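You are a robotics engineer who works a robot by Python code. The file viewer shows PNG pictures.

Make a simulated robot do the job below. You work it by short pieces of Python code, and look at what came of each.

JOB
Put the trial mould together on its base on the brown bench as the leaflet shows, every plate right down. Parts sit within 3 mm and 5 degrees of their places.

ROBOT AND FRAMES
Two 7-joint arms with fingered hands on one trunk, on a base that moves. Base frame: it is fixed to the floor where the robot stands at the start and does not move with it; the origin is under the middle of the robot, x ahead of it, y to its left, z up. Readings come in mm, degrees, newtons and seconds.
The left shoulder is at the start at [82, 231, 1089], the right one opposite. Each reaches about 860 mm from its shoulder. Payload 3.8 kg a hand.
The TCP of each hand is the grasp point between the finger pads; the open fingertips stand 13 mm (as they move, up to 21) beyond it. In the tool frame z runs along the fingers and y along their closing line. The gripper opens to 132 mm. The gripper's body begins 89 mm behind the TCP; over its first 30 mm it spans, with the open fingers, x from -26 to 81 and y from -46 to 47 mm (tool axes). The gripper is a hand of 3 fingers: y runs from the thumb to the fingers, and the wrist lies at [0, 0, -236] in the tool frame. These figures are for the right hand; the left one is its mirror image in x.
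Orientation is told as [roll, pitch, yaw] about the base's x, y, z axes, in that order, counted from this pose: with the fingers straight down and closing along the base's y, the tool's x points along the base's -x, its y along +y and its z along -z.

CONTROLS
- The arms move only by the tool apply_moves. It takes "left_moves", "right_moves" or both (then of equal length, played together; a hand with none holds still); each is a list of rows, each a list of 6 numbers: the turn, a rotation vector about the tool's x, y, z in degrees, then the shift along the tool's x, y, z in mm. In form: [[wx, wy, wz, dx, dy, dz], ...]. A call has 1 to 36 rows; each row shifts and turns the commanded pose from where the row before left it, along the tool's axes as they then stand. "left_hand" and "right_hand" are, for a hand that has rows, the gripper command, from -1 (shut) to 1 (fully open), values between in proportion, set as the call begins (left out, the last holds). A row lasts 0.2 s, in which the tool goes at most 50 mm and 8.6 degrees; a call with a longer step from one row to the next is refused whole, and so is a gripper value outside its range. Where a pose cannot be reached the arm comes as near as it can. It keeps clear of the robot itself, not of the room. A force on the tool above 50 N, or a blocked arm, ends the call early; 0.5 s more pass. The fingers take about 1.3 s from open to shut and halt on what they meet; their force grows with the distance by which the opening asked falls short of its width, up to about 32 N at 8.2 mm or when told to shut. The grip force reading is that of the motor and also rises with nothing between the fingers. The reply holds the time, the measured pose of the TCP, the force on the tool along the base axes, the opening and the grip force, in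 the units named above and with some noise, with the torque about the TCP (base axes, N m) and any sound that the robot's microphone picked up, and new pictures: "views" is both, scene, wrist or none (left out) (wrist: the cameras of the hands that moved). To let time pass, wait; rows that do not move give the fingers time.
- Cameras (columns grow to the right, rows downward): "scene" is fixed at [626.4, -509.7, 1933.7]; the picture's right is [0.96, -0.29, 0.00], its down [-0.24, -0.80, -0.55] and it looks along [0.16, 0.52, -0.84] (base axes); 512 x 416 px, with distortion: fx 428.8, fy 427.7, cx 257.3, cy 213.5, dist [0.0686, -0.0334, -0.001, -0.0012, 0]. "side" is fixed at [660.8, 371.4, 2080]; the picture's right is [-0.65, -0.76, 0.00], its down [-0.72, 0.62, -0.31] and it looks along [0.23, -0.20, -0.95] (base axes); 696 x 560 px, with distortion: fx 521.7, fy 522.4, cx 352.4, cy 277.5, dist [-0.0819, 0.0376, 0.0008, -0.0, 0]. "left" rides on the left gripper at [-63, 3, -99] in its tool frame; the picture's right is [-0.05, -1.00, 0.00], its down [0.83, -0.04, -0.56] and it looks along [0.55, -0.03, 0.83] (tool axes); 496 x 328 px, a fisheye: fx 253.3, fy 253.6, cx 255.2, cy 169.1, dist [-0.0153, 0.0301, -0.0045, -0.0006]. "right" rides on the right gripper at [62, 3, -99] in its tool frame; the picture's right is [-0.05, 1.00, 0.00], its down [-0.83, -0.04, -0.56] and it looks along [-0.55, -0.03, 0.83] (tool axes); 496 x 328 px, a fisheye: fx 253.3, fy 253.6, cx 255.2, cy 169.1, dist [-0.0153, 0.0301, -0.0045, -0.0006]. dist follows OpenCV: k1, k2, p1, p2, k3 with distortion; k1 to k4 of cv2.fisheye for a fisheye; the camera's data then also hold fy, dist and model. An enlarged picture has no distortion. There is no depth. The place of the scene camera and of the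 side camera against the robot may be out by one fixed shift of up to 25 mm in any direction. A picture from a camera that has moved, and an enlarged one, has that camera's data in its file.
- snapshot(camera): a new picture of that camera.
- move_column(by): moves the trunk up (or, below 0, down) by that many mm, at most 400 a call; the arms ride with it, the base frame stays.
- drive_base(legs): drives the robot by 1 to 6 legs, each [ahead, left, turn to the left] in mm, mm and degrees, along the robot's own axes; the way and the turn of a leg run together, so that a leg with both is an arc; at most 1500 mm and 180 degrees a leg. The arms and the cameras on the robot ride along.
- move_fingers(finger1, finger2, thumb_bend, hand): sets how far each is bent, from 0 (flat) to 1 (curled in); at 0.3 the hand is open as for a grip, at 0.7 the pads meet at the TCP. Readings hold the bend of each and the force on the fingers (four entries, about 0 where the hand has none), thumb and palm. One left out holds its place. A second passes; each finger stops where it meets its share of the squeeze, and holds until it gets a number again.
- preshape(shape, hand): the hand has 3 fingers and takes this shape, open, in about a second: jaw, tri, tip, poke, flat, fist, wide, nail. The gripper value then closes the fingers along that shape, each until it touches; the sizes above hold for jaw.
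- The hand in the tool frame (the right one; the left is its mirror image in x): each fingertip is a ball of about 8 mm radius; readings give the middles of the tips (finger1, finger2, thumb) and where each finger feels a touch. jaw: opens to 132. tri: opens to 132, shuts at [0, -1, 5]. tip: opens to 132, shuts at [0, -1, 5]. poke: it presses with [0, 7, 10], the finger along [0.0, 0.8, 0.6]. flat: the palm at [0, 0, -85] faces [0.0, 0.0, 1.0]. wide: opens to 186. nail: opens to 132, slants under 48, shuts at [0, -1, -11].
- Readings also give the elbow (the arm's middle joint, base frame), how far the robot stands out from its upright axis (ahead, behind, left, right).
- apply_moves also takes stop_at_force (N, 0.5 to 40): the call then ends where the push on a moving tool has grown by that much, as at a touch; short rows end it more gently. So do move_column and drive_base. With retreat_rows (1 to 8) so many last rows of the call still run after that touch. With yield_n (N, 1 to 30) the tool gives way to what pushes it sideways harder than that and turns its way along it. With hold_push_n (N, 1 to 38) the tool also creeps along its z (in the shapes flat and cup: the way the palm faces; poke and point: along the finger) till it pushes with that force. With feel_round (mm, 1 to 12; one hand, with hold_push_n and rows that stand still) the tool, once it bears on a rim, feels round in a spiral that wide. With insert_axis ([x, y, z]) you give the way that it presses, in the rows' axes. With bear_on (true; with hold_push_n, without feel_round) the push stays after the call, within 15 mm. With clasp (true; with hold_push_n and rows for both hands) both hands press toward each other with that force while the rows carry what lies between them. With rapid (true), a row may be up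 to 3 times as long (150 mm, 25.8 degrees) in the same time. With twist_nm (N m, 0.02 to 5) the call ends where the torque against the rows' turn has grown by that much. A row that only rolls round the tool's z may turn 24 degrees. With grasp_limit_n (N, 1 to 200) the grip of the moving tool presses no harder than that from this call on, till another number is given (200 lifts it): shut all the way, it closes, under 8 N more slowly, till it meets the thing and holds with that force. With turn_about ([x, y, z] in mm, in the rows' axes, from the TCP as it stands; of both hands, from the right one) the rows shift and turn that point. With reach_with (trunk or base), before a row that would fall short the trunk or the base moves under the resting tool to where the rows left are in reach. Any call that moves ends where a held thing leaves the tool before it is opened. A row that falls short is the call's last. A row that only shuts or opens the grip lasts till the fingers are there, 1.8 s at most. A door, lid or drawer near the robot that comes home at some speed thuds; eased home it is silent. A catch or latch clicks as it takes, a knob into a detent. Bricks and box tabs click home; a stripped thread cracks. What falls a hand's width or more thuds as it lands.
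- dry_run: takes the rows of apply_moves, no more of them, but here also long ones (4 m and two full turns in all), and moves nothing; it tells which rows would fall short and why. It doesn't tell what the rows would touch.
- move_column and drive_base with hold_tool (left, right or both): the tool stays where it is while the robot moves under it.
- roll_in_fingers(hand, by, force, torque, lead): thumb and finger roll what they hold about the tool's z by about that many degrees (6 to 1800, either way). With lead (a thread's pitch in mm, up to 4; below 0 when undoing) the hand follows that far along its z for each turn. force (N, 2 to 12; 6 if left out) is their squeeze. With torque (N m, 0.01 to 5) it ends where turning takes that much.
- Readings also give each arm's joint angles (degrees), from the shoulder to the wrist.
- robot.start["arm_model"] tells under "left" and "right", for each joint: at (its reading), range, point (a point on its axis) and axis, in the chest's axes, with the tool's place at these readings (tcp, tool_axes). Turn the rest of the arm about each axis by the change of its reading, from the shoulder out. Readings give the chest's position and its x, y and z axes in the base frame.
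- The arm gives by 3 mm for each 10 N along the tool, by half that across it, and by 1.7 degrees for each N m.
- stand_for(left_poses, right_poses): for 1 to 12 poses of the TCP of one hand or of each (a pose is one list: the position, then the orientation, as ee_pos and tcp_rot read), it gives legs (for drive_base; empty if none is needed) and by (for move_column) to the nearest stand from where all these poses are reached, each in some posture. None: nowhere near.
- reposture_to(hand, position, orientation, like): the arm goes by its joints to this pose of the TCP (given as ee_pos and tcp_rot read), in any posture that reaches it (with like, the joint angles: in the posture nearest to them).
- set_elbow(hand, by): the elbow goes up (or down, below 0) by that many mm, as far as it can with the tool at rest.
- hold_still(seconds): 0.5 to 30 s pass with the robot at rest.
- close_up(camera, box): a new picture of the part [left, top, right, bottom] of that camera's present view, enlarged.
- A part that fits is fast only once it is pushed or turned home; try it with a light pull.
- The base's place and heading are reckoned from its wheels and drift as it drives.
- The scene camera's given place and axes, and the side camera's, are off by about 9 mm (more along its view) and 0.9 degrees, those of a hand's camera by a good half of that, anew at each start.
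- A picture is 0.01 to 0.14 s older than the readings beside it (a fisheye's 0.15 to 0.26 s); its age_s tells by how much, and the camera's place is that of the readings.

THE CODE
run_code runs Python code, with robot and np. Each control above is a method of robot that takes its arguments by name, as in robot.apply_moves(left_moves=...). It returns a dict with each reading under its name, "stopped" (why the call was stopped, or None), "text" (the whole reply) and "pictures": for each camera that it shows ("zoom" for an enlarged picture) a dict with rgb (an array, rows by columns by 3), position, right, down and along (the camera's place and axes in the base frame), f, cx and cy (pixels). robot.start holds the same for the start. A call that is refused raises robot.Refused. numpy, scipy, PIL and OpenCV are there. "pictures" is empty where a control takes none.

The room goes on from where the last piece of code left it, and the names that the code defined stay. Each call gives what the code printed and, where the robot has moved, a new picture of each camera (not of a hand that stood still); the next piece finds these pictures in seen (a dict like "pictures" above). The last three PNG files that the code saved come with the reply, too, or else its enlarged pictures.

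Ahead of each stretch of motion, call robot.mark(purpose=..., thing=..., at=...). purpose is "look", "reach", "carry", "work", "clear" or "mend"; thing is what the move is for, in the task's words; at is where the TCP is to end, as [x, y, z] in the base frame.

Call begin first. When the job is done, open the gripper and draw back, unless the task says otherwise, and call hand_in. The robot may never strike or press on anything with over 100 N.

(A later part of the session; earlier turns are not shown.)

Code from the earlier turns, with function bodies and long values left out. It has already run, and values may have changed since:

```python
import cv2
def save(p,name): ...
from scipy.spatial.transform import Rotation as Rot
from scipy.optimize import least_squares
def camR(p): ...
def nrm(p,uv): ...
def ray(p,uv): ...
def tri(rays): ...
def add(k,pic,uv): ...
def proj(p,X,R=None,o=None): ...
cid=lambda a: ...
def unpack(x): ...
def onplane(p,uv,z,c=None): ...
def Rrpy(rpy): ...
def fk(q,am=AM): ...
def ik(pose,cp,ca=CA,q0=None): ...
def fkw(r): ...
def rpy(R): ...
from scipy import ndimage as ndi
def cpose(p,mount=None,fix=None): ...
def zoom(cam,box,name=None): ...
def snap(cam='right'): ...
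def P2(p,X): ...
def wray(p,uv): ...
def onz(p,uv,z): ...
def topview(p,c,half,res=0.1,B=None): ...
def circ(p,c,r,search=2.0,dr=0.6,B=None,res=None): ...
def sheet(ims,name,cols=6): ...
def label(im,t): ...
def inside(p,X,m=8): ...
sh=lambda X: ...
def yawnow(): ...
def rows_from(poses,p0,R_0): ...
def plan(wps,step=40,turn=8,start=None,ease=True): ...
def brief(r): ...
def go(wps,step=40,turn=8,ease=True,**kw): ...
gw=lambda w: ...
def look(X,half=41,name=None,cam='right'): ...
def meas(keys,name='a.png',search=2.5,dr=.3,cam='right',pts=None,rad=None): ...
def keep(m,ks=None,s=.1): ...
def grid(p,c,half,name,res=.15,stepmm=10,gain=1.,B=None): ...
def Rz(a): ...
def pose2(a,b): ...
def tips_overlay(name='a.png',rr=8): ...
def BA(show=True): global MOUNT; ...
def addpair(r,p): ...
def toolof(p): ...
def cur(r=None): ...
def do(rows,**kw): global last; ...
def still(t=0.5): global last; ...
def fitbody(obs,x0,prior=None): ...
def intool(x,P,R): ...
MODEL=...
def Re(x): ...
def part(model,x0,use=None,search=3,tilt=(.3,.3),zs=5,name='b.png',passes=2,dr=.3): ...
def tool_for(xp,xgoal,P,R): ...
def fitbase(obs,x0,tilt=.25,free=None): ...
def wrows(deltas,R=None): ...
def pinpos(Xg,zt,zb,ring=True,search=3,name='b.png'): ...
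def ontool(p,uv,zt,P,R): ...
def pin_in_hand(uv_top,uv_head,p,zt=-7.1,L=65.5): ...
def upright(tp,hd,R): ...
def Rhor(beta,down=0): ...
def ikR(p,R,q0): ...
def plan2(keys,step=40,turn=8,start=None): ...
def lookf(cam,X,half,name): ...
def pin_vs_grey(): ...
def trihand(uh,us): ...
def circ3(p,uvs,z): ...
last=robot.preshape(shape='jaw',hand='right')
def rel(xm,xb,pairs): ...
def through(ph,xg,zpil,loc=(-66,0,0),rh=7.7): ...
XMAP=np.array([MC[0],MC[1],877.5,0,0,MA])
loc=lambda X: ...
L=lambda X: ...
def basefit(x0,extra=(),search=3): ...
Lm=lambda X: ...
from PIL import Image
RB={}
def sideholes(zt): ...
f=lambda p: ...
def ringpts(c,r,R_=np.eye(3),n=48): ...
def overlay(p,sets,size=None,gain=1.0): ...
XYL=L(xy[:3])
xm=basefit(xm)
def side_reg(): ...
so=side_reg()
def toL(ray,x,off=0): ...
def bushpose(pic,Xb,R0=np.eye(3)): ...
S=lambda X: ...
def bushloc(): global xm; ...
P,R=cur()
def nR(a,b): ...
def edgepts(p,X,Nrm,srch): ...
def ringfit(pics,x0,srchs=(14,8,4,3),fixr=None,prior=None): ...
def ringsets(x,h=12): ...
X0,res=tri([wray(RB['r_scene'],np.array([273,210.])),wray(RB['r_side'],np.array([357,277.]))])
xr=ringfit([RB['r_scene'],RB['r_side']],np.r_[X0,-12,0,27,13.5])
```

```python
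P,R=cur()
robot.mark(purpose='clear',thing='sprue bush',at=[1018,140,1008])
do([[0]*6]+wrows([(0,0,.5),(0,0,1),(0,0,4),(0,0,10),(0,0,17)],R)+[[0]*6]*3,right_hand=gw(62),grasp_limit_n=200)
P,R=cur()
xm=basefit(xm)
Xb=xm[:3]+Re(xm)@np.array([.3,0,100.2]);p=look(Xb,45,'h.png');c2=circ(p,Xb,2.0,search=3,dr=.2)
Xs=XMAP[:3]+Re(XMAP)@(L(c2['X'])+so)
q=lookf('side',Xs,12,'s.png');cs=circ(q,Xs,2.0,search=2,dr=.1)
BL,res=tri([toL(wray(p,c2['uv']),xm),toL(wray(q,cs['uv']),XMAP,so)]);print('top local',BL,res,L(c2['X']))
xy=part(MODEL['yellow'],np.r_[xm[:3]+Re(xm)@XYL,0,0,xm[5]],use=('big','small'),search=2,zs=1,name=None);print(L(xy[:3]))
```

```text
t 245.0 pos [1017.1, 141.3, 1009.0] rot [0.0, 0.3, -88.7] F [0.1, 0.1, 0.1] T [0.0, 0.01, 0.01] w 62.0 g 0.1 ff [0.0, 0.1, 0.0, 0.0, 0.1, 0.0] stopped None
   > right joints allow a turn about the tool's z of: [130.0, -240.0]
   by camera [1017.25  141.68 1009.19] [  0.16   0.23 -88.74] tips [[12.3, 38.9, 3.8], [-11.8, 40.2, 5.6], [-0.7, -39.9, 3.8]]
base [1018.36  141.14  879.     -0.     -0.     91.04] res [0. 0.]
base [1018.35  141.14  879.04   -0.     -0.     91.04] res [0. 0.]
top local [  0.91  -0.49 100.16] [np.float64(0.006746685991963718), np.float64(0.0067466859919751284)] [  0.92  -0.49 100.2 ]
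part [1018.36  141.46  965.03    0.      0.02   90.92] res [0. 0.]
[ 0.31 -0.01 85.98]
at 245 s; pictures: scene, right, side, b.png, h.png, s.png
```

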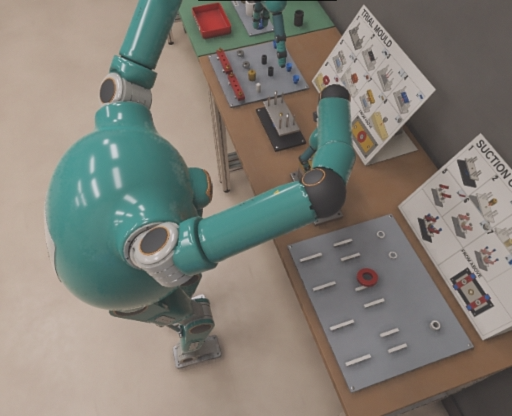

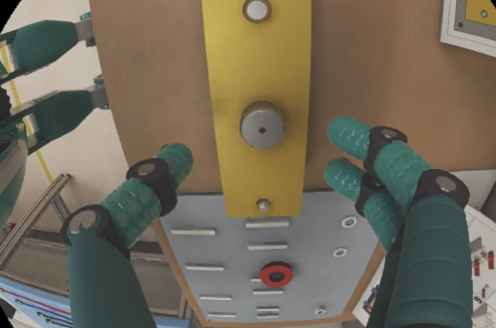

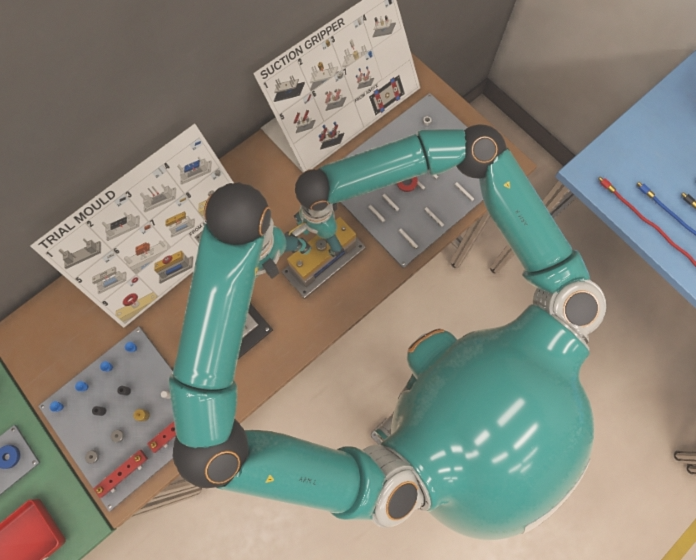

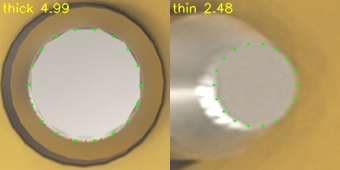

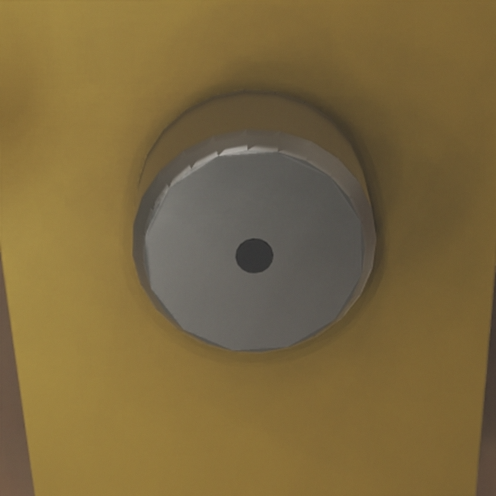

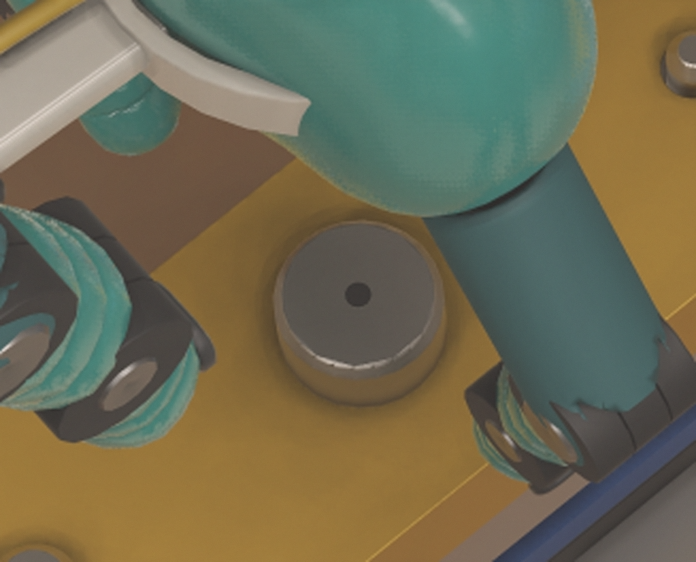

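```python
P,R=cur()
Rn=nR(xr[3],xr[4]);Rg=Rn@Rrpy([0,0,-89.2]);n=Rn[:,2];print(rpy(Rg),n)
Pg=xr[:3]+[0,1,0]-Rg@np.array([0,1.0,-1.7])
Rmid=nR(-4,0)@Rrpy([0,0,-89.2])
keys=[(np.array([1024,30,1005.]),Rmid),(Pg+n*65+[0,12,0],Rg),(Pg+n*25,Rg)]
r=robot.dry_run(right_moves=plan2(keys+[(Pg,Rg)],step=42,start=(P,R)));print(r['text'].split('\n')[:2])
if r['text'].startswith('every row'):
    robot.mark(purpose='reach',thing='red ring',at=[float(v) for v in Pg.round()])
    do(plan2(keys,step=42,start=(P,R))+[[0]*6]*3)
    print(last['right_joint angles'],last['right_elbow'])
    P,R=cur()
    p=look(xr[:3],70);RB['ring3']=p
    xr1=ringfit([p],np.r_[xr[:3]+[0,1,0],xr[3:]],srchs=(20,10,5,3),fixr=(26.95,13.45),prior=(5,5,1,1,1))
    print('in tool',R.T@(xr1[:3]-P),R.T@nR(xr1[3],xr1[4])[:,2])
    Image.fromarray(overlay(p,ringsets(xr1,11))).save('h.png')
```

```text
[ -0.01 -10.85 -89.21] [-0.    0.19  0.98]
['every row is in reach', 'right fingertips at the last pose, as now bent (base frame): [[1083.0, -149.0, 877.0], [1084.0, -173.0, 882.0], [1004.0, -162.0, 881.0]]']
t 247.5 pos [1043.4, -156.0, 911.5] rot [-0.3, -10.9, -89.2] F [0.0, -0.7, 0.5] T [0.01, 0.0, 0.03] w 62.0 g 0.0 ff [0.0, 0.0, 0.0, 0.0, 0.0, 0.0] stopped None
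   > right joints allow a turn about the tool's z of: [130.0, -210.0]
   by camera [1043.12 -155.52  912.92] [ -0.19 -10.97 -89.12] tips [[12.3, 38.9, 3.8], [-11.8, 40.2, 5.6], [-0.7, -39.9, 3.8]]
[114.7, 66.8, -108.1, 92.7, 99.7, -74.8, 45.2] [819.1, -281.3, 1249.8]
ring [1044.06 -158.27  887.85  -10.05   -0.12   26.95   13.45] med res 0.39757389827219447
in tool [ 2.06  0.98 25.13] [-0.02 -0.   -1.  ]
at 248 s; pictures: scene, right, side, h.png
```

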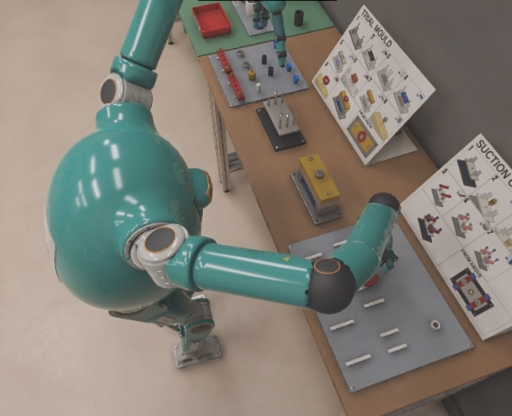

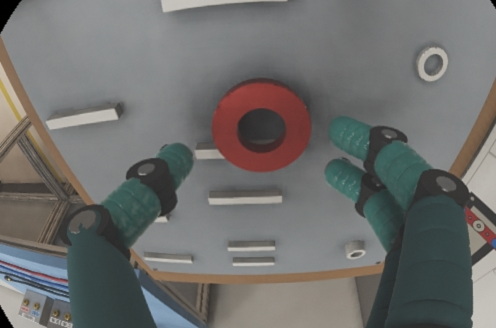

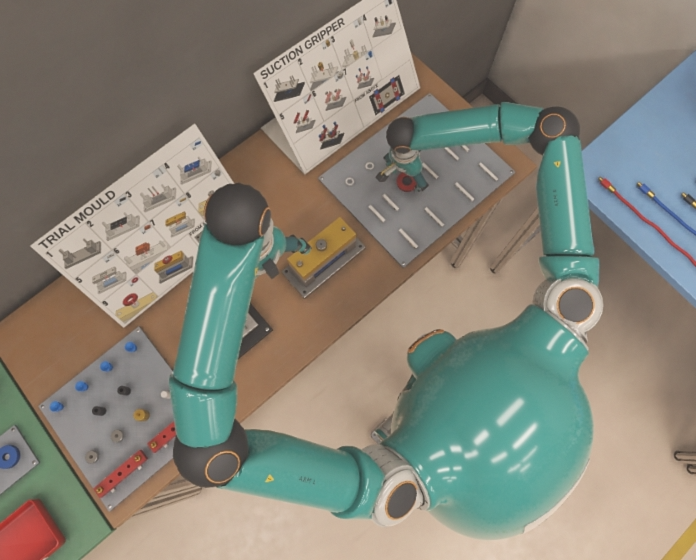

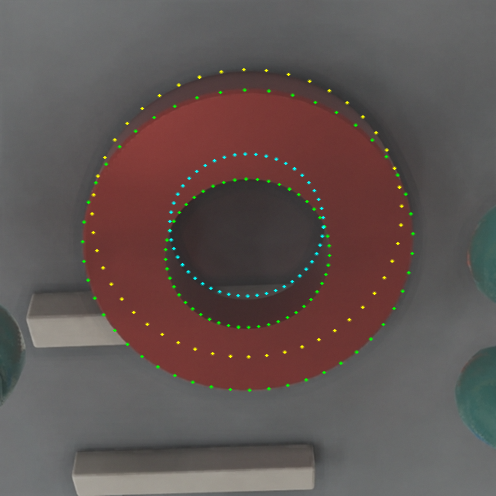

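```python
do([[0,0,0,.8,0,5],[0,0,0,.8,0,5],[0,0,0,.4,0,5],[0,0,0,0,0,5],[0,0,0,0,0,4],[0,0,0,0,0,2.4]]+[[0]*6]*3,right_hand=gw(58),stop_at_force=3)
P,R=cur()
p=look(xr1[:3],85);RB['ring4']=p
xr2=ringfit([p],xr1,srchs=(20,10,5,3),fixr=(26.95,13.45),prior=(5,5,1,1,1))
print('in tool',R.T@(xr2[:3]-P),R.T@nR(xr2[3],xr2[4])[:,2])
Image.fromarray(overlay(p,ringsets(xr2,11))).save('h.png')
lookf('side',xr[:3],20,'s.png')
```

```text
t 249.6 pos [1043.0, -157.7, 884.7] rot [-0.2, -10.8, -89.1] F [-0.9, 0.3, 2.1] T [0.02, -0.04, -0.01] w 57.7 g 0.1 ff [1.6, 0.0, 0.0, 0.0, 0.1, 0.0] stopped stopped in row 8 (right hand): the force on the tool changed by as much as was asked; the commanded pose now lies on the row's line, as far along as the tool got
   > right joints allow a turn about the tool's z of: [130.0, -210.0]
   > stopped in row 8 (right hand): the force on the tool changed by as much as was asked; the commanded pose now lies on the row's line, as far along as the tool got
   by camera [1042.99 -157.52  885.81] [ -0.1  -10.96 -89.03] tips [[11.6, 37.0, 4.3], [-12.3, 36.1, 5.8], [-0.4, -37.5, 4.5]]
ring [1043.76 -157.56  887.49   -9.87   -0.77   26.95   13.45] med res 0.4841817886670593
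in tool [-0.38  0.76 -1.65] [-0.02 -0.01 -1.  ]
at 250 s; pictures: scene, right, side, h.png, s.png
```

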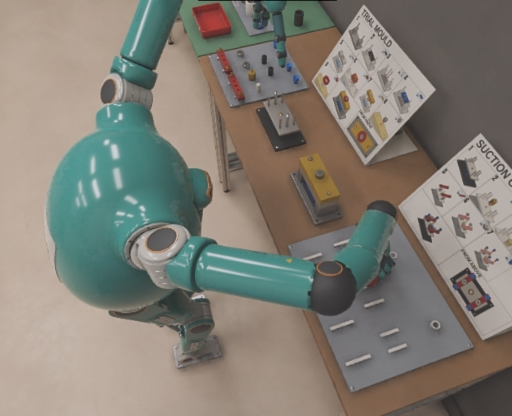

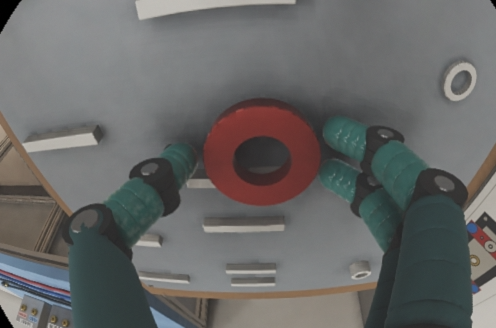

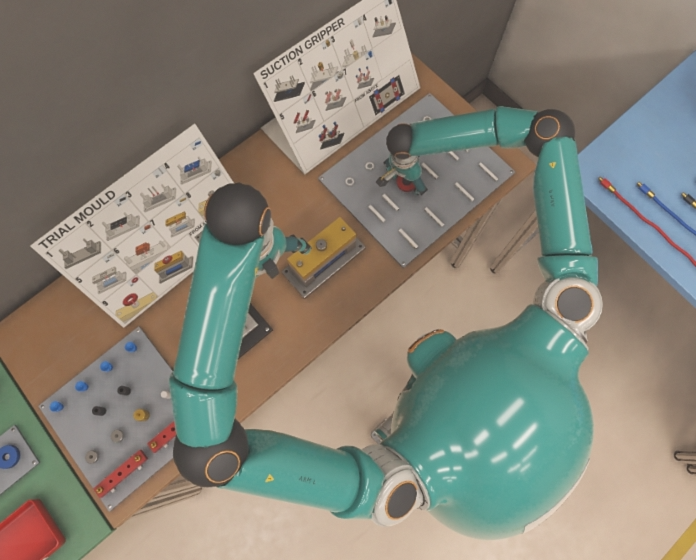

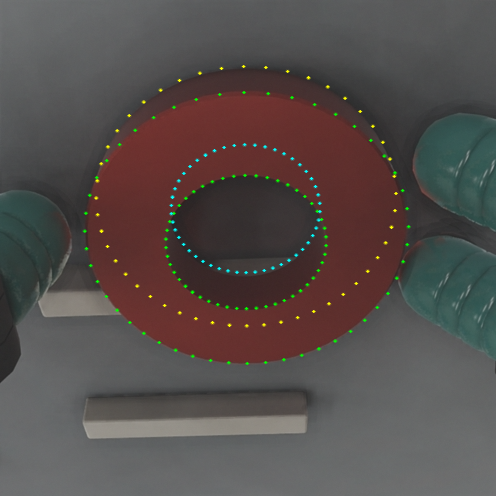

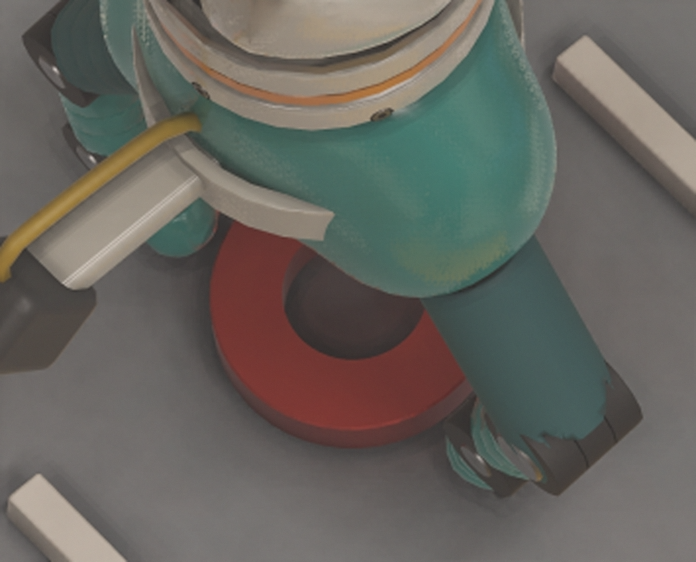

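```python
do([[0,0,0,-.2,0,-.8],[0]*6,[0]*6,[0]*6],right_hand=-1,grasp_limit_n=7)
P,R=cur()
p=look(xr2[:3],85);RB['ring5']=p
xr3=ringfit([p],xr2,srchs=(12,8,5,3),fixr=(26.95,13.45),prior=(5,5,1,1,1))
print('in tool',R.T@(xr3[:3]-P),R.T@nR(xr3[3],xr3[4])[:,2])
Image.fromarray(overlay(p,ringsets(xr3,11),None,1.5)).save('h.png')
print([l for l in last['text'].split('\n') if 'touch' in l])
```

```text
t 251.0 pos [1043.0, -157.5, 884.9] rot [-0.2, -10.8, -89.1] F [1.1, -0.4, 0.7] T [0.04, -0.08, -0.01] w 46.8 g 7.0 ff [3.6, 3.5, 0.0, 0.0, 6.1, 0.1] stopped None
   > right joints allow a turn about the tool's z of: [130.0, -210.0]
   by camera [1042.98 -157.41  886.  ] [ -0.12 -10.96 -89.02] tips [[12.3, 30.5, 4.9], [-11.9, 31.9, 4.8], [-0.3, -32.0, 3.9]]
ring [1043.73 -157.83  887.51  -10.42   -0.4    26.95   13.45] med res 0.5827441375527126
in tool [-0.71  0.73 -1.4 ] [-0.01 -0.01 -1.  ]
['right_touch: [[10.6, 26.3, 8.5], [-10.0, 26.2, 5.2], [-1.3, -25.2, 4.1]]']
at 251 s; pictures: scene, right, side, h.png
```

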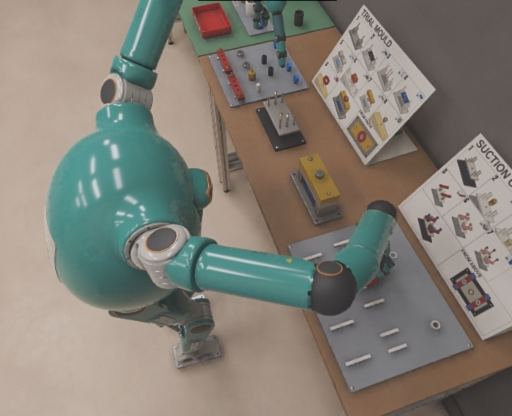

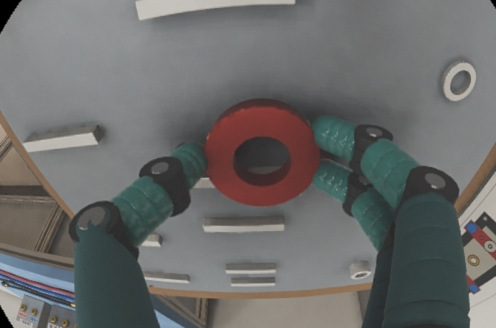

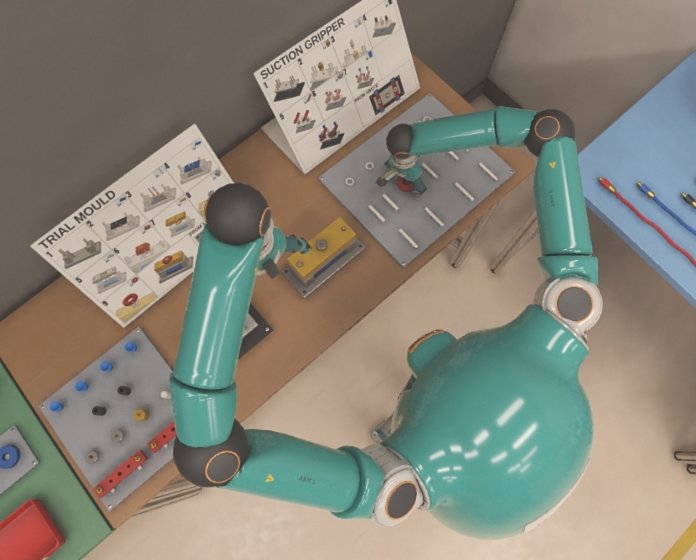

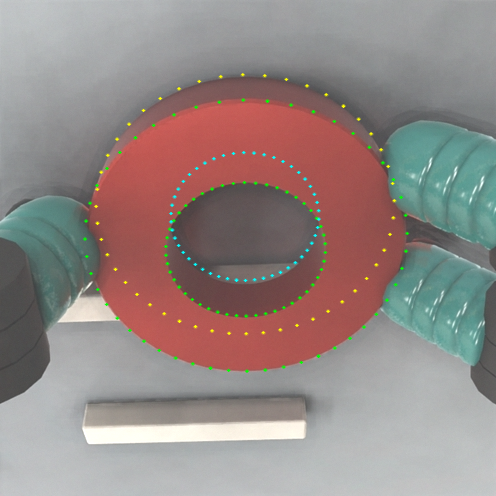

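```python
tr=R.T@(xr3[:3]-P);nr=R.T@nR(xr3[3],xr3[4])[:,2]
robot.mark(purpose='carry',thing='red ring',at=[1018,141,976])
do([[0,0,0,0,0,-1.5],[0,0,0,0,0,-5],[0,0,0,0,0,-10],[0,0,0,0,0,-14]]+[[0]*6]*3,right_hand=-1,grasp_limit_n=9)
def ringnow(name='h.png',srchs=(12,8,5,3)):
    global tr,nr
    P,R=cur();C=P+R@tr;n=R@nr
    x0=np.r_[C,np.degrees(-np.arcsin(n[1])),np.degrees(np.arctan2(n[0],n[2])),26.95,13.45]
    p=look(C,85);x=ringfit([p],x0,srchs=srchs,fixr=(26.95,13.45),prior=(5,5,1,2,2))
    tr=R.T@(x[:3]-P);nr=R.T@nR(x[3],x[4])[:,2];print('in tool',tr,nr.round(3).tolist())
    Image.fromarray(overlay(p,ringsets(x,11),None,1.3)).save(name);return x,p
xr4,p=ringnow()
print([l for l in last['text'].split('\n') if 'touch' in l],last['right_mean force'])
```

```text
t 252.5 pos [1042.7, -152.6, 915.4] rot [-0.3, -10.8, -89.1] F [-0.2, -0.2, 0.0] T [-0.01, 0.01, -0.01] w 45.9 g 8.7 ff [4.1, 4.3, 0.0, 0.0, 8.3, 0.0] stopped None
   > right joints allow a turn about the tool's z of: [130.0, -210.0]
   by camera [1043.99 -151.61  917.2 ] [ -0.13 -10.96 -89.07] tips [[12.3, 30.5, 4.9], [-11.9, 31.9, 4.8], [-0.3, -32.0, 3.9]]
ring [1045.01 -152.01  918.82  -10.12    0.38   26.95   13.45] med res 0.5115079653146807
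in tool [-0.72  1.   -1.51] [-0.015, 0.007, -1.0]
['right_touch: [[9.6, 24.6, 4.8], [-9.9, 26.3, 4.7], [-0.8, -25.1, 4.4]]'] [-0.31, -0.08, -0.24]
at 253 s; pictures: scene, right, side, h.png
```

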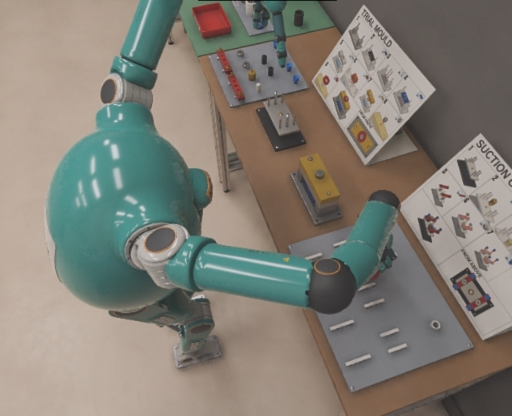

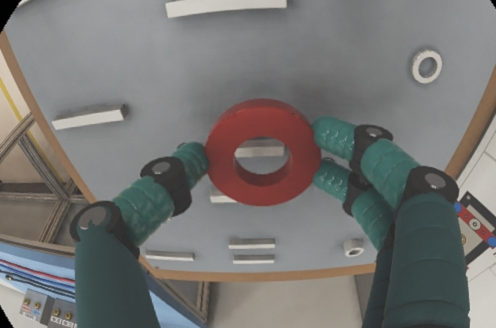

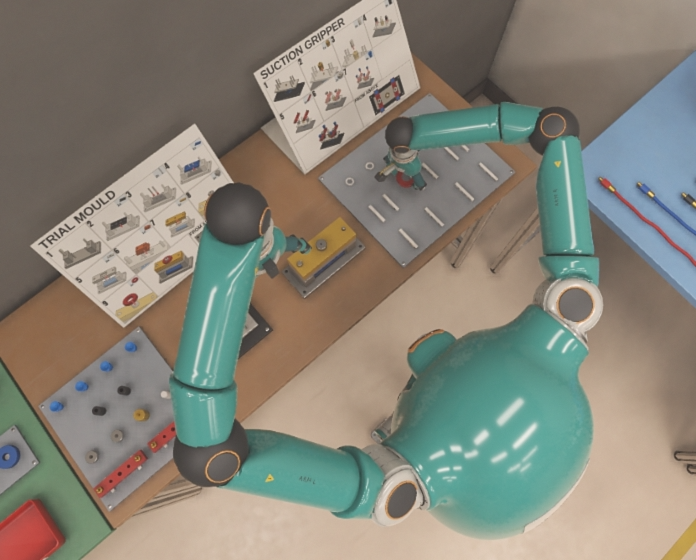

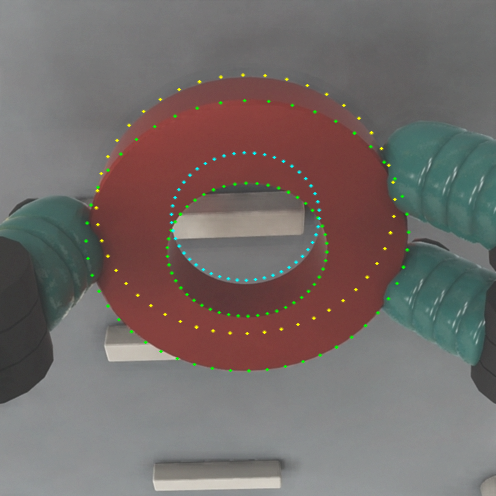

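```python
P,R=cur()
Rg=nR(-.3,0)@Rrpy([0,0,-89.2])
Cg=np.array([1019.2,141.4,995.5]);Pg=Cg-Rg@tr;print(Pg)
rows=plan2([(np.array([1040,-115,972.]),nR(-8,0)@Rg),(np.array([1026,30,1008.]),Rg),(Pg+[0,-10,11],Rg),(Pg,Rg)],step=36,start=(P,R))
do(rows+[[0]*6]*3)
xr5,p=ringnow()
xm=basefit(xm)
print('ring top local',L(xr5[:3]),'tilt',xr5[3:5],'bush',BL)
Xb=xm[:3]+Re(xm)@BL;c2=circ(p,Xb,2.0,search=2,dr=.2);print('bush seen',L(c2['X']),c2['r'])
lookf('side',np.array([1020,138,985.]),20,'s.png')
```

```text
[1018.19  142.1   993.99]
t 255.5 pos [1015.9, 139.9, 991.7] rot [0.1, 0.0, -89.0] F [0.3, 0.5, -0.3] T [0.01, -0.01, 0.02] w 46.0 g 8.8 ff [4.1, 4.4, 0.0, 0.0, 8.1, 0.1] stopped None
   > right joints allow a turn about the tool's z of: [130.0, -240.0]
   by camera [1015.91  141.37  993.08] [  0.21  -0.14 -89.15] tips [[12.3, 30.5, 4.9], [-11.9, 31.9, 4.8], [-0.3, -32.0, 3.9]]
ring [1017.    140.62  994.5     0.62    0.35   26.95   13.45] med res 0.61192873611317
in tool [-0.77  1.08 -1.42] [-0.013, 0.01, -1.0]
base [1018.37  141.12  879.68   -0.     -0.     90.97] res [0. 0.]
base [1018.34  141.12  879.66   -0.     -0.     90.96] res [0. 0.]
ring top local [ -0.48   1.35 114.84] tilt [0.62 0.35] bush [  0.91  -0.49 100.16]
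bush seen [  0.89  -0.47 100.16] 1.9875
at 255 s; pictures: scene, right, side, h.png, b.png, s.png
```

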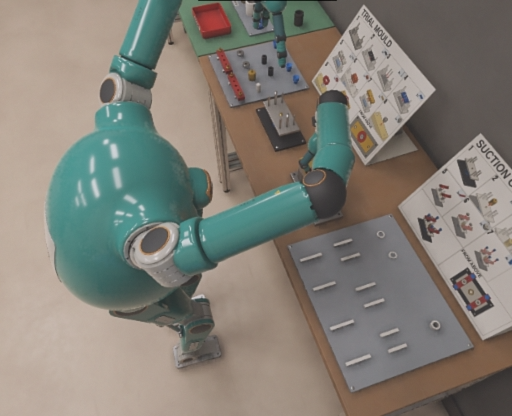

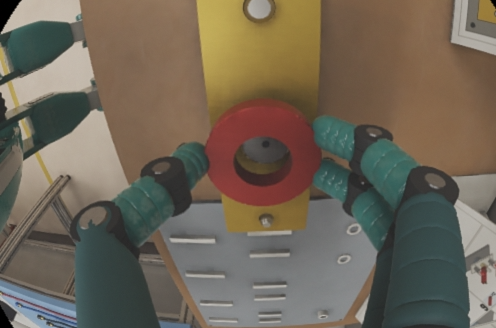

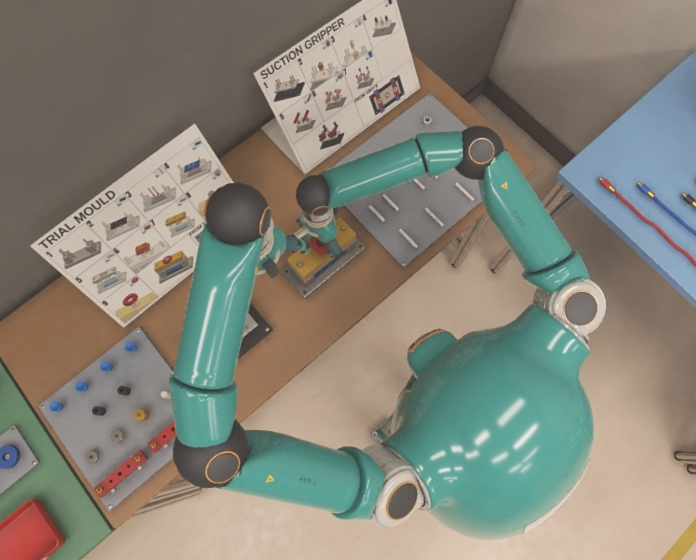

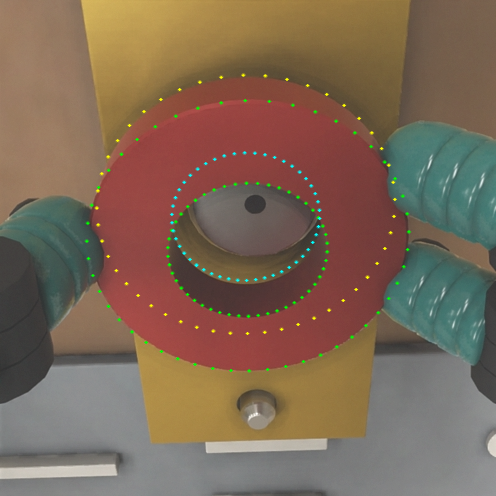

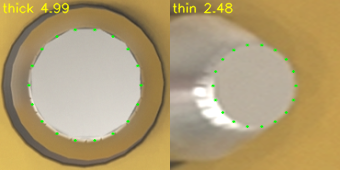

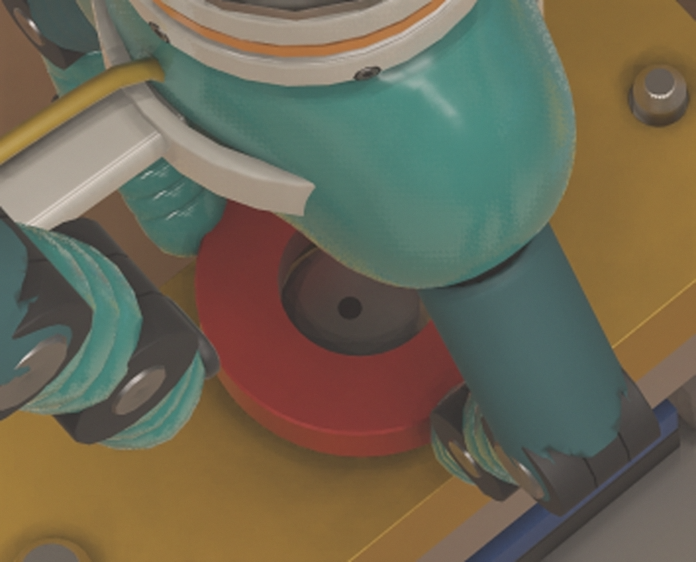

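```python
P,R=cur()
do(wrows([(1.1,.85,-1.3),(.7,.55,-1.7)],R)+[[0]*6]*3)
xr5,p=ringnow()
xm=basefit(xm)
print('ring top local',L(xr5[:3]),'tilt',xr5[3:5],'bush',BL)
Xb=xm[:3]+Re(xm)@BL;c2=circ(p,Xb,2.0,search=2,dr=.2);print('bush seen',L(c2['X']),c2['r'])
Xs=XMAP[:3]+Re(XMAP)@(L(xr5[:3])+so)
q=lookf('side',Xs,14,None)
Image.fromarray(overlay(q,[(ringpts(Xs,26.95),(0,255,0)),(ringpts(Xs,13.45),(0,255,0))],None,1.3)).save('s.png')
```

```text
t 256.5 pos [1018.6, 142.3, 990.4] rot [0.1, 0.0, -89.0] F [0.2, 0.3, 0.3] T [0.02, 0.02, 0.0] w 46.0 g 9.1 ff [4.0, 4.4, 0.0, 0.1, 8.1, 0.0] stopped None
   > right joints allow a turn about the tool's z of: [130.0, -240.0]
   by camera [1019.13  142.08  991.16] [  0.3   -0.13 -89.17] tips [[12.3, 30.5, 4.9], [-11.9, 31.9, 4.8], [-0.3, -32.0, 3.9]]
ring [1020.25  141.25  992.46    0.6    -0.5    26.95   13.45] med res 0.5473015566302594
in tool [-0.86  1.11 -1.29] [-0.013, -0.004, -1.0]
base [1019.09  139.72  880.58    0.      0.     90.92] res [0. 0.]
base [1019.09  139.72  880.53   -0.      0.     90.91] res [0. 0.]
ring top local [  1.5   -1.18 111.93] tilt [ 0.6 -0.5] bush [  0.91  -0.49 100.16]
bush seen [  0.89  -0.47 100.16] 1.9875
at 257 s; pictures: scene, right, side, h.png, b.png, s.png
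```

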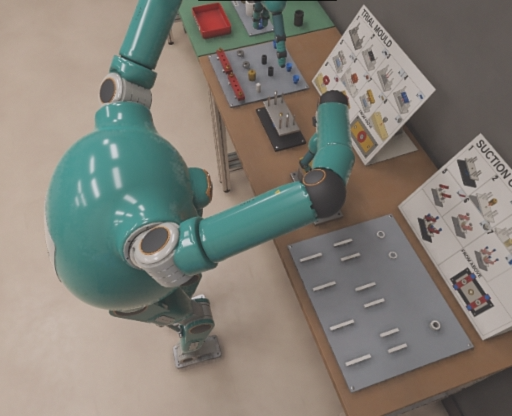

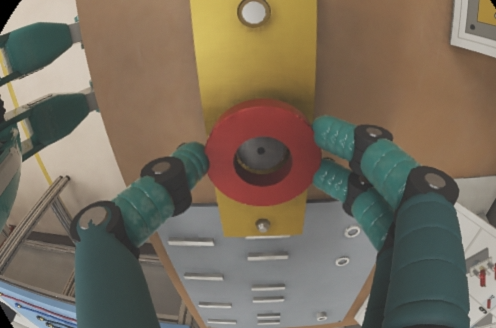

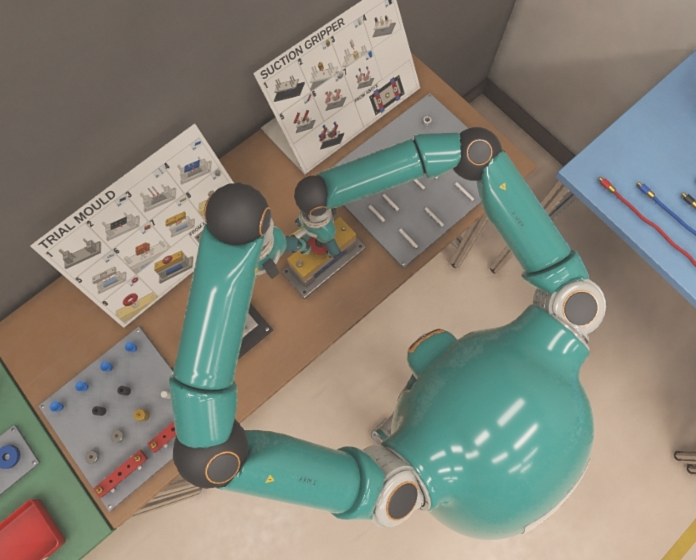

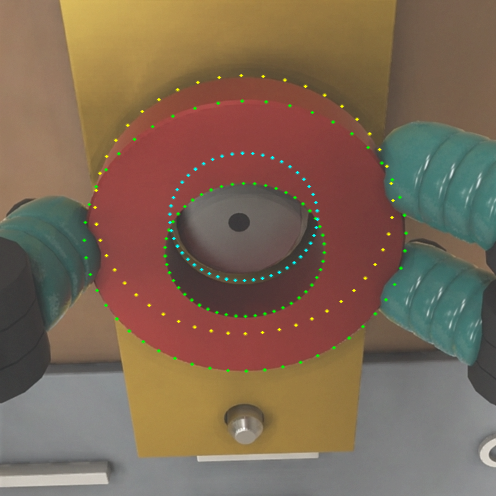

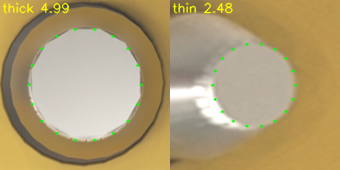

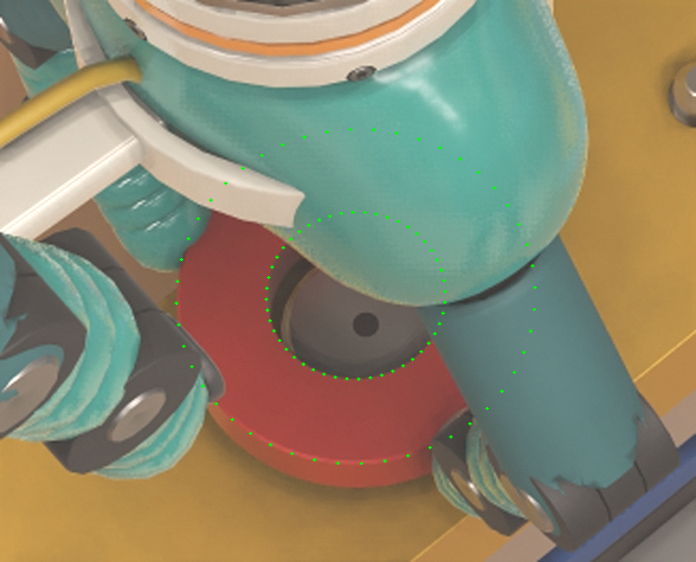

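```python
P,R=cur()
do(wrows([(-.7,-.7,-.8),(0,0,-1.5),(0,0,-2),(0,0,-2.5),(0,0,-3),(0,0,-3),(0,0,-2),(0,0,-1.5),(0,0,-1)],R)+[[0]*6]*2,stop_at_force=3.5)
xr5,p=ringnow()
xm=basefit(xm)
print('ring top local',L(xr5[:3]),'tilt',xr5[3:5],'bush',BL)
Xb=xm[:3]+Re(xm)@BL;c2=circ(p,Xb,2.0,search=2,dr=.2);print('bush seen',L(c2['X']),c2['r'])
lookf('side',np.array([1020,138,972.]),16,'s.png')
```

```text
t 258.9 pos [1017.6, 141.6, 974.9] rot [0.1, 0.0, -89.0] F [0.8, 0.0, 1.2] T [-0.01, -0.01, -0.02] w 46.0 g 9.2 ff [4.9, 4.5, 0.0, 0.1, 8.3, 0.0] stopped stopped in row 9 (right hand): the force on the tool changed by as much as was asked; the commanded pose now lies on the row's line, as far along as the tool got
   > right joints allow a turn about the tool's z of: [130.0, -240.0]
   > stopped in row 9 (right hand): the force on the tool changed by as much as was asked; the commanded pose now lies on the row's line, as far along as the tool got
   by camera [1019.63  142.86  974.51] [  0.29  -0.08 -89.07] tips [[12.3, 30.5, 4.9], [-11.9, 31.9, 4.8], [-0.3, -32.0, 3.9]]
ring [1020.72  142.04  975.79    0.68   -0.22   26.95   13.45] med res 0.5403005321193844
in tool [-0.84  1.09 -1.27] [-0.013, 0.001, -1.0]
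base [1020.46  140.81  878.9     0.     -0.     90.99] res [0. 0.]
base [1020.48  140.81  878.79    0.     -0.     91.02] res [0. 0.]
ring top local [ 1.22 -0.27 97.  ] tilt [ 0.68 -0.22] bush [  0.91  -0.49 100.16]
bush seen [  0.89  -0.47 100.16] 1.9875
at 259 s; pictures: scene, right, side, h.png, b.png, s.png
```

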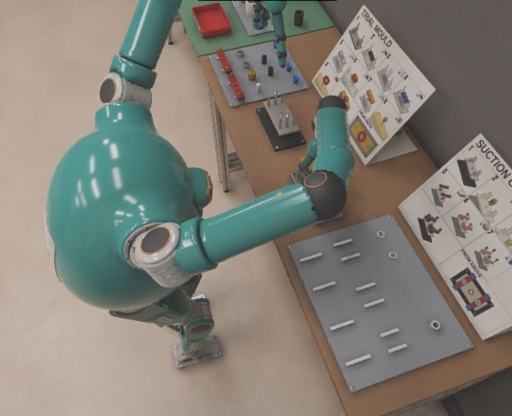

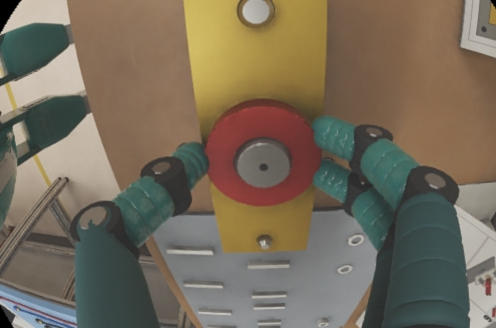

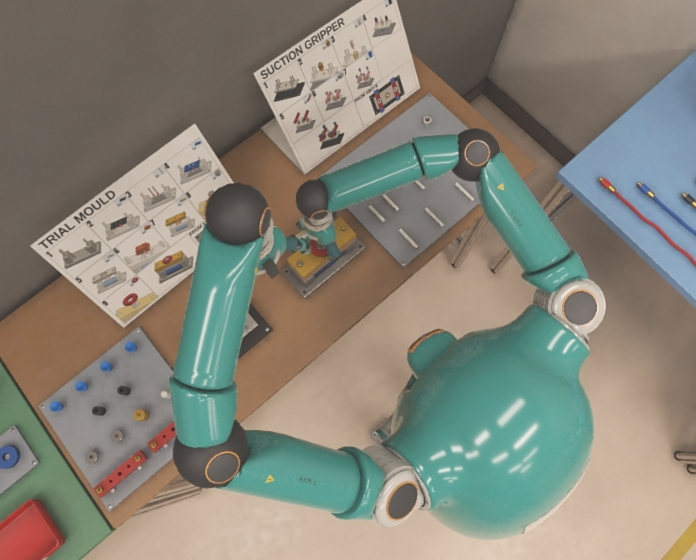

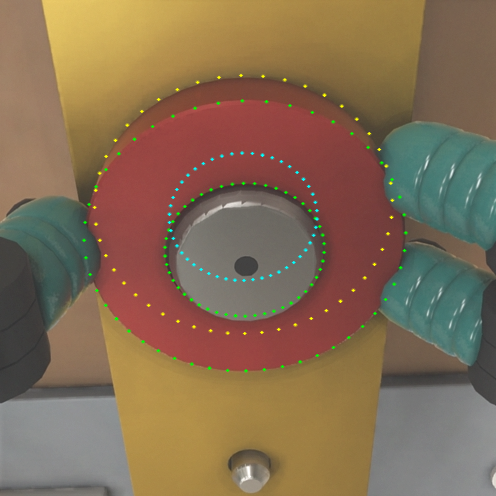

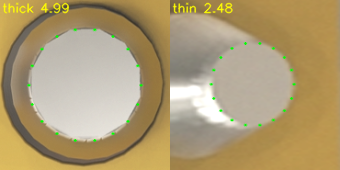

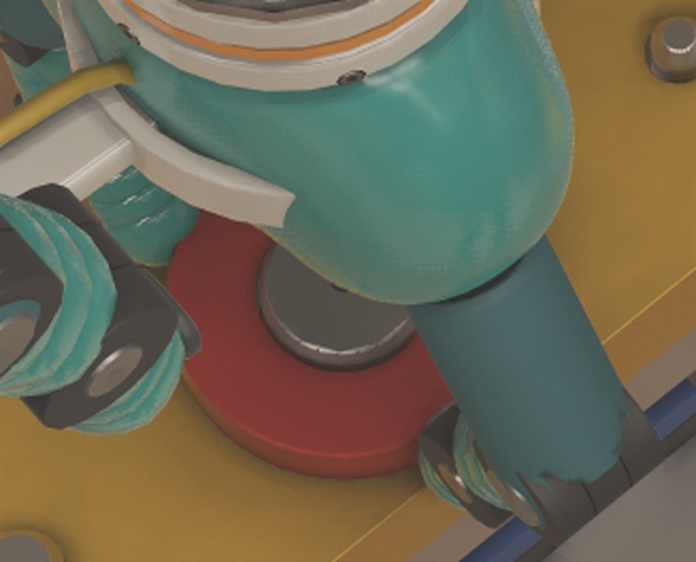

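```python
P,R=cur()
robot.mark(purpose='clear',thing='red ring',at=[1018,141,1020])
do([[0]*6]*2+wrows([(0,0,.5),(0,0,2),(0,0,8),(0,0,16),(0,0,19)],R)+[[0]*6]*3,right_hand=gw(84),grasp_limit_n=200)
xm=basefit(xm)
C=xm[:3]+Re(xm)@np.array([1.1,-.3,96.2]);p=look(C,60)
xf=ringfit([p],np.r_[C,0,0,26.95,13.45],srchs=(8,5,3),fixr=(26.95,13.45),prior=(5,5,2,3,3));print('ring local',L(xf[:3]),xf[3:5])
Xb=xm[:3]+Re(xm)@BL;c2=circ(p,Xb,2.0,search=2,dr=.2);print('bush seen',L(c2['X']),c2['r'])
Image.fromarray(overlay(p,ringsets(xf,10)[:3],None,1.2)).save('h.png')
lookf('side',np.array([1020,138,972.]),16,'s.png')
```

```text
t 262.0 pos [1019.3, 141.7, 1018.7] rot [0.1, 0.0, -89.0] F [0.1, 0.1, -0.1] T [0.02, 0.03, -0.01] w 81.9 g 0.1 ff [0.1, 0.0, 0.1, 0.0, 0.0, 0.0] stopped None
   > right joints allow a turn about the tool's z of: [130.0, -240.0]
   by camera [1018.81  140.76 1020.38] [  0.23  -0.14 -89.08] tips [[11.5, 50.0, 5.3], [-12.3, 49.8, 5.7], [-0.5, -51.0, 3.8]]
base [1019.22  139.07  880.38   -0.      0.     90.99] res [0. 0.]
base [1019.23  139.06  880.41    0.      0.     90.99] res [0. 0.]
ring [1019.31  140.17  977.11    0.58    0.38   26.95   13.45] med res 0.37195868385653774
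ring local [ 1.11 -0.1  96.7 ] [0.58 0.38]
bush seen [  0.91  -0.47 100.16] 1.9875
at 262 s; pictures: scene, right, side, b.png, h.png, s.png
```

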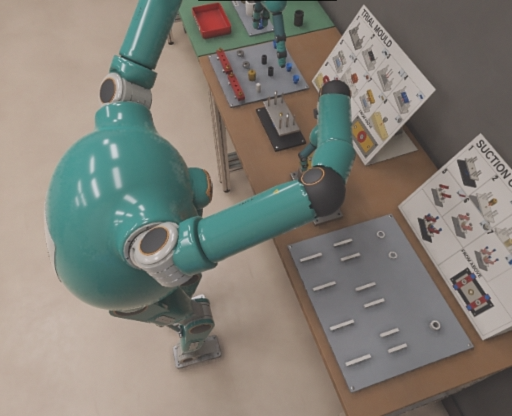

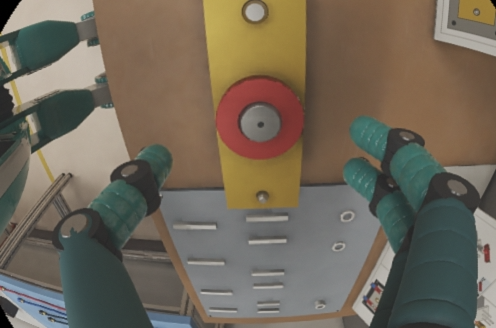

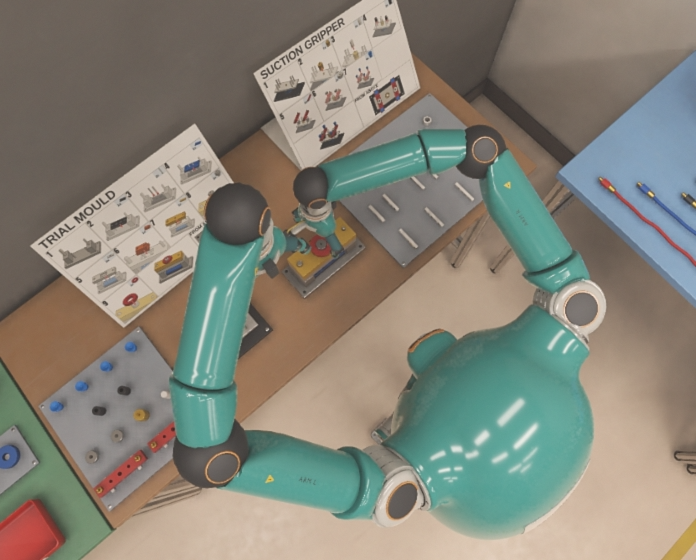

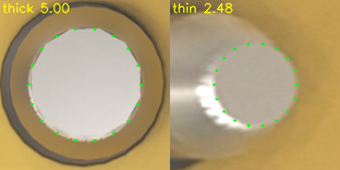

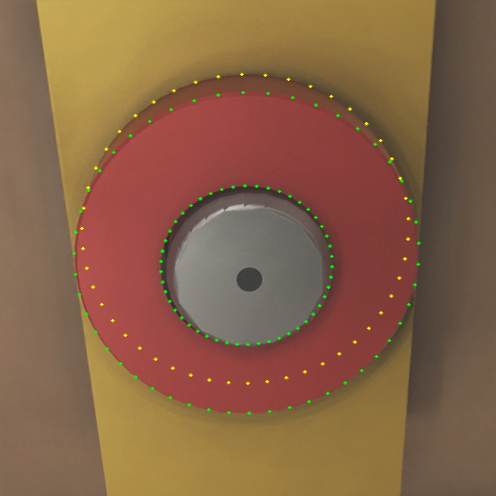

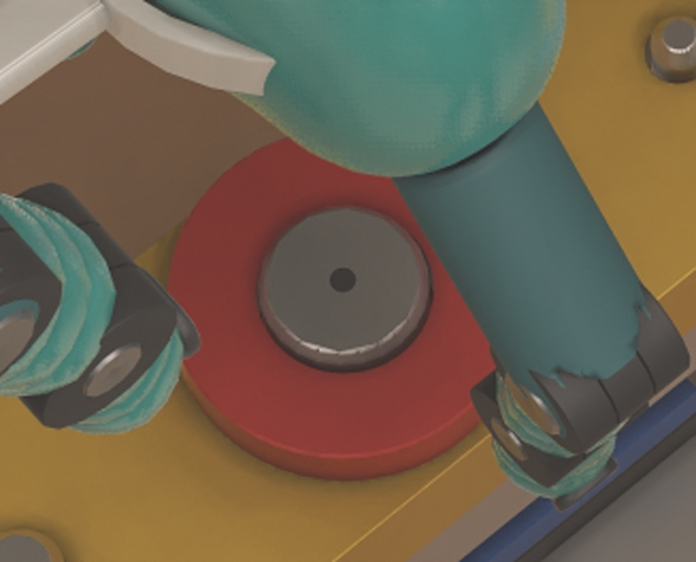

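```python
robot.mark(purpose='clear',thing='trial mould',at=[925,-130,1040])
rows=plan([[995,60,1040,0,0,-89],[925,-130,1040,0,0,-89]],step=45)
r=robot.dry_run(right_moves=rows);print(r['text'].split('\n')[0])
if r['text'].startswith('every row'): do(rows,right_hand=1)
lookf('scene',np.array([1020,138,935.]),40,'c.png')
lookf('side',np.array([1020,138,935.]),45,'s.png')
zoom('scene',[325,85,395,165],'h.png')
```

```text
every row is in reach
t 264.1 pos [924.0, -129.7, 1041.2] rot [-0.3, -0.3, -88.9] F [0.2, -0.3, -0.1] T [0.0, -0.02, -0.01] w 130.0 g 0.0 ff [0.1, 0.1, 0.0, 0.0, 0.1, 0.1] stopped None
   > right joints allow a turn about the tool's z of: [120.0, -220.0]
   by camera [ 923.77 -128.77 1040.73] [  0.01  -0.27 -89.05] tips [[12.1, 74.3, 5.5], [-12.2, 74.1, 5.0], [0.1, -75.4, 4.0]]
at 264 s; pictures: scene, right, side, c.png, s.png, h.png
```

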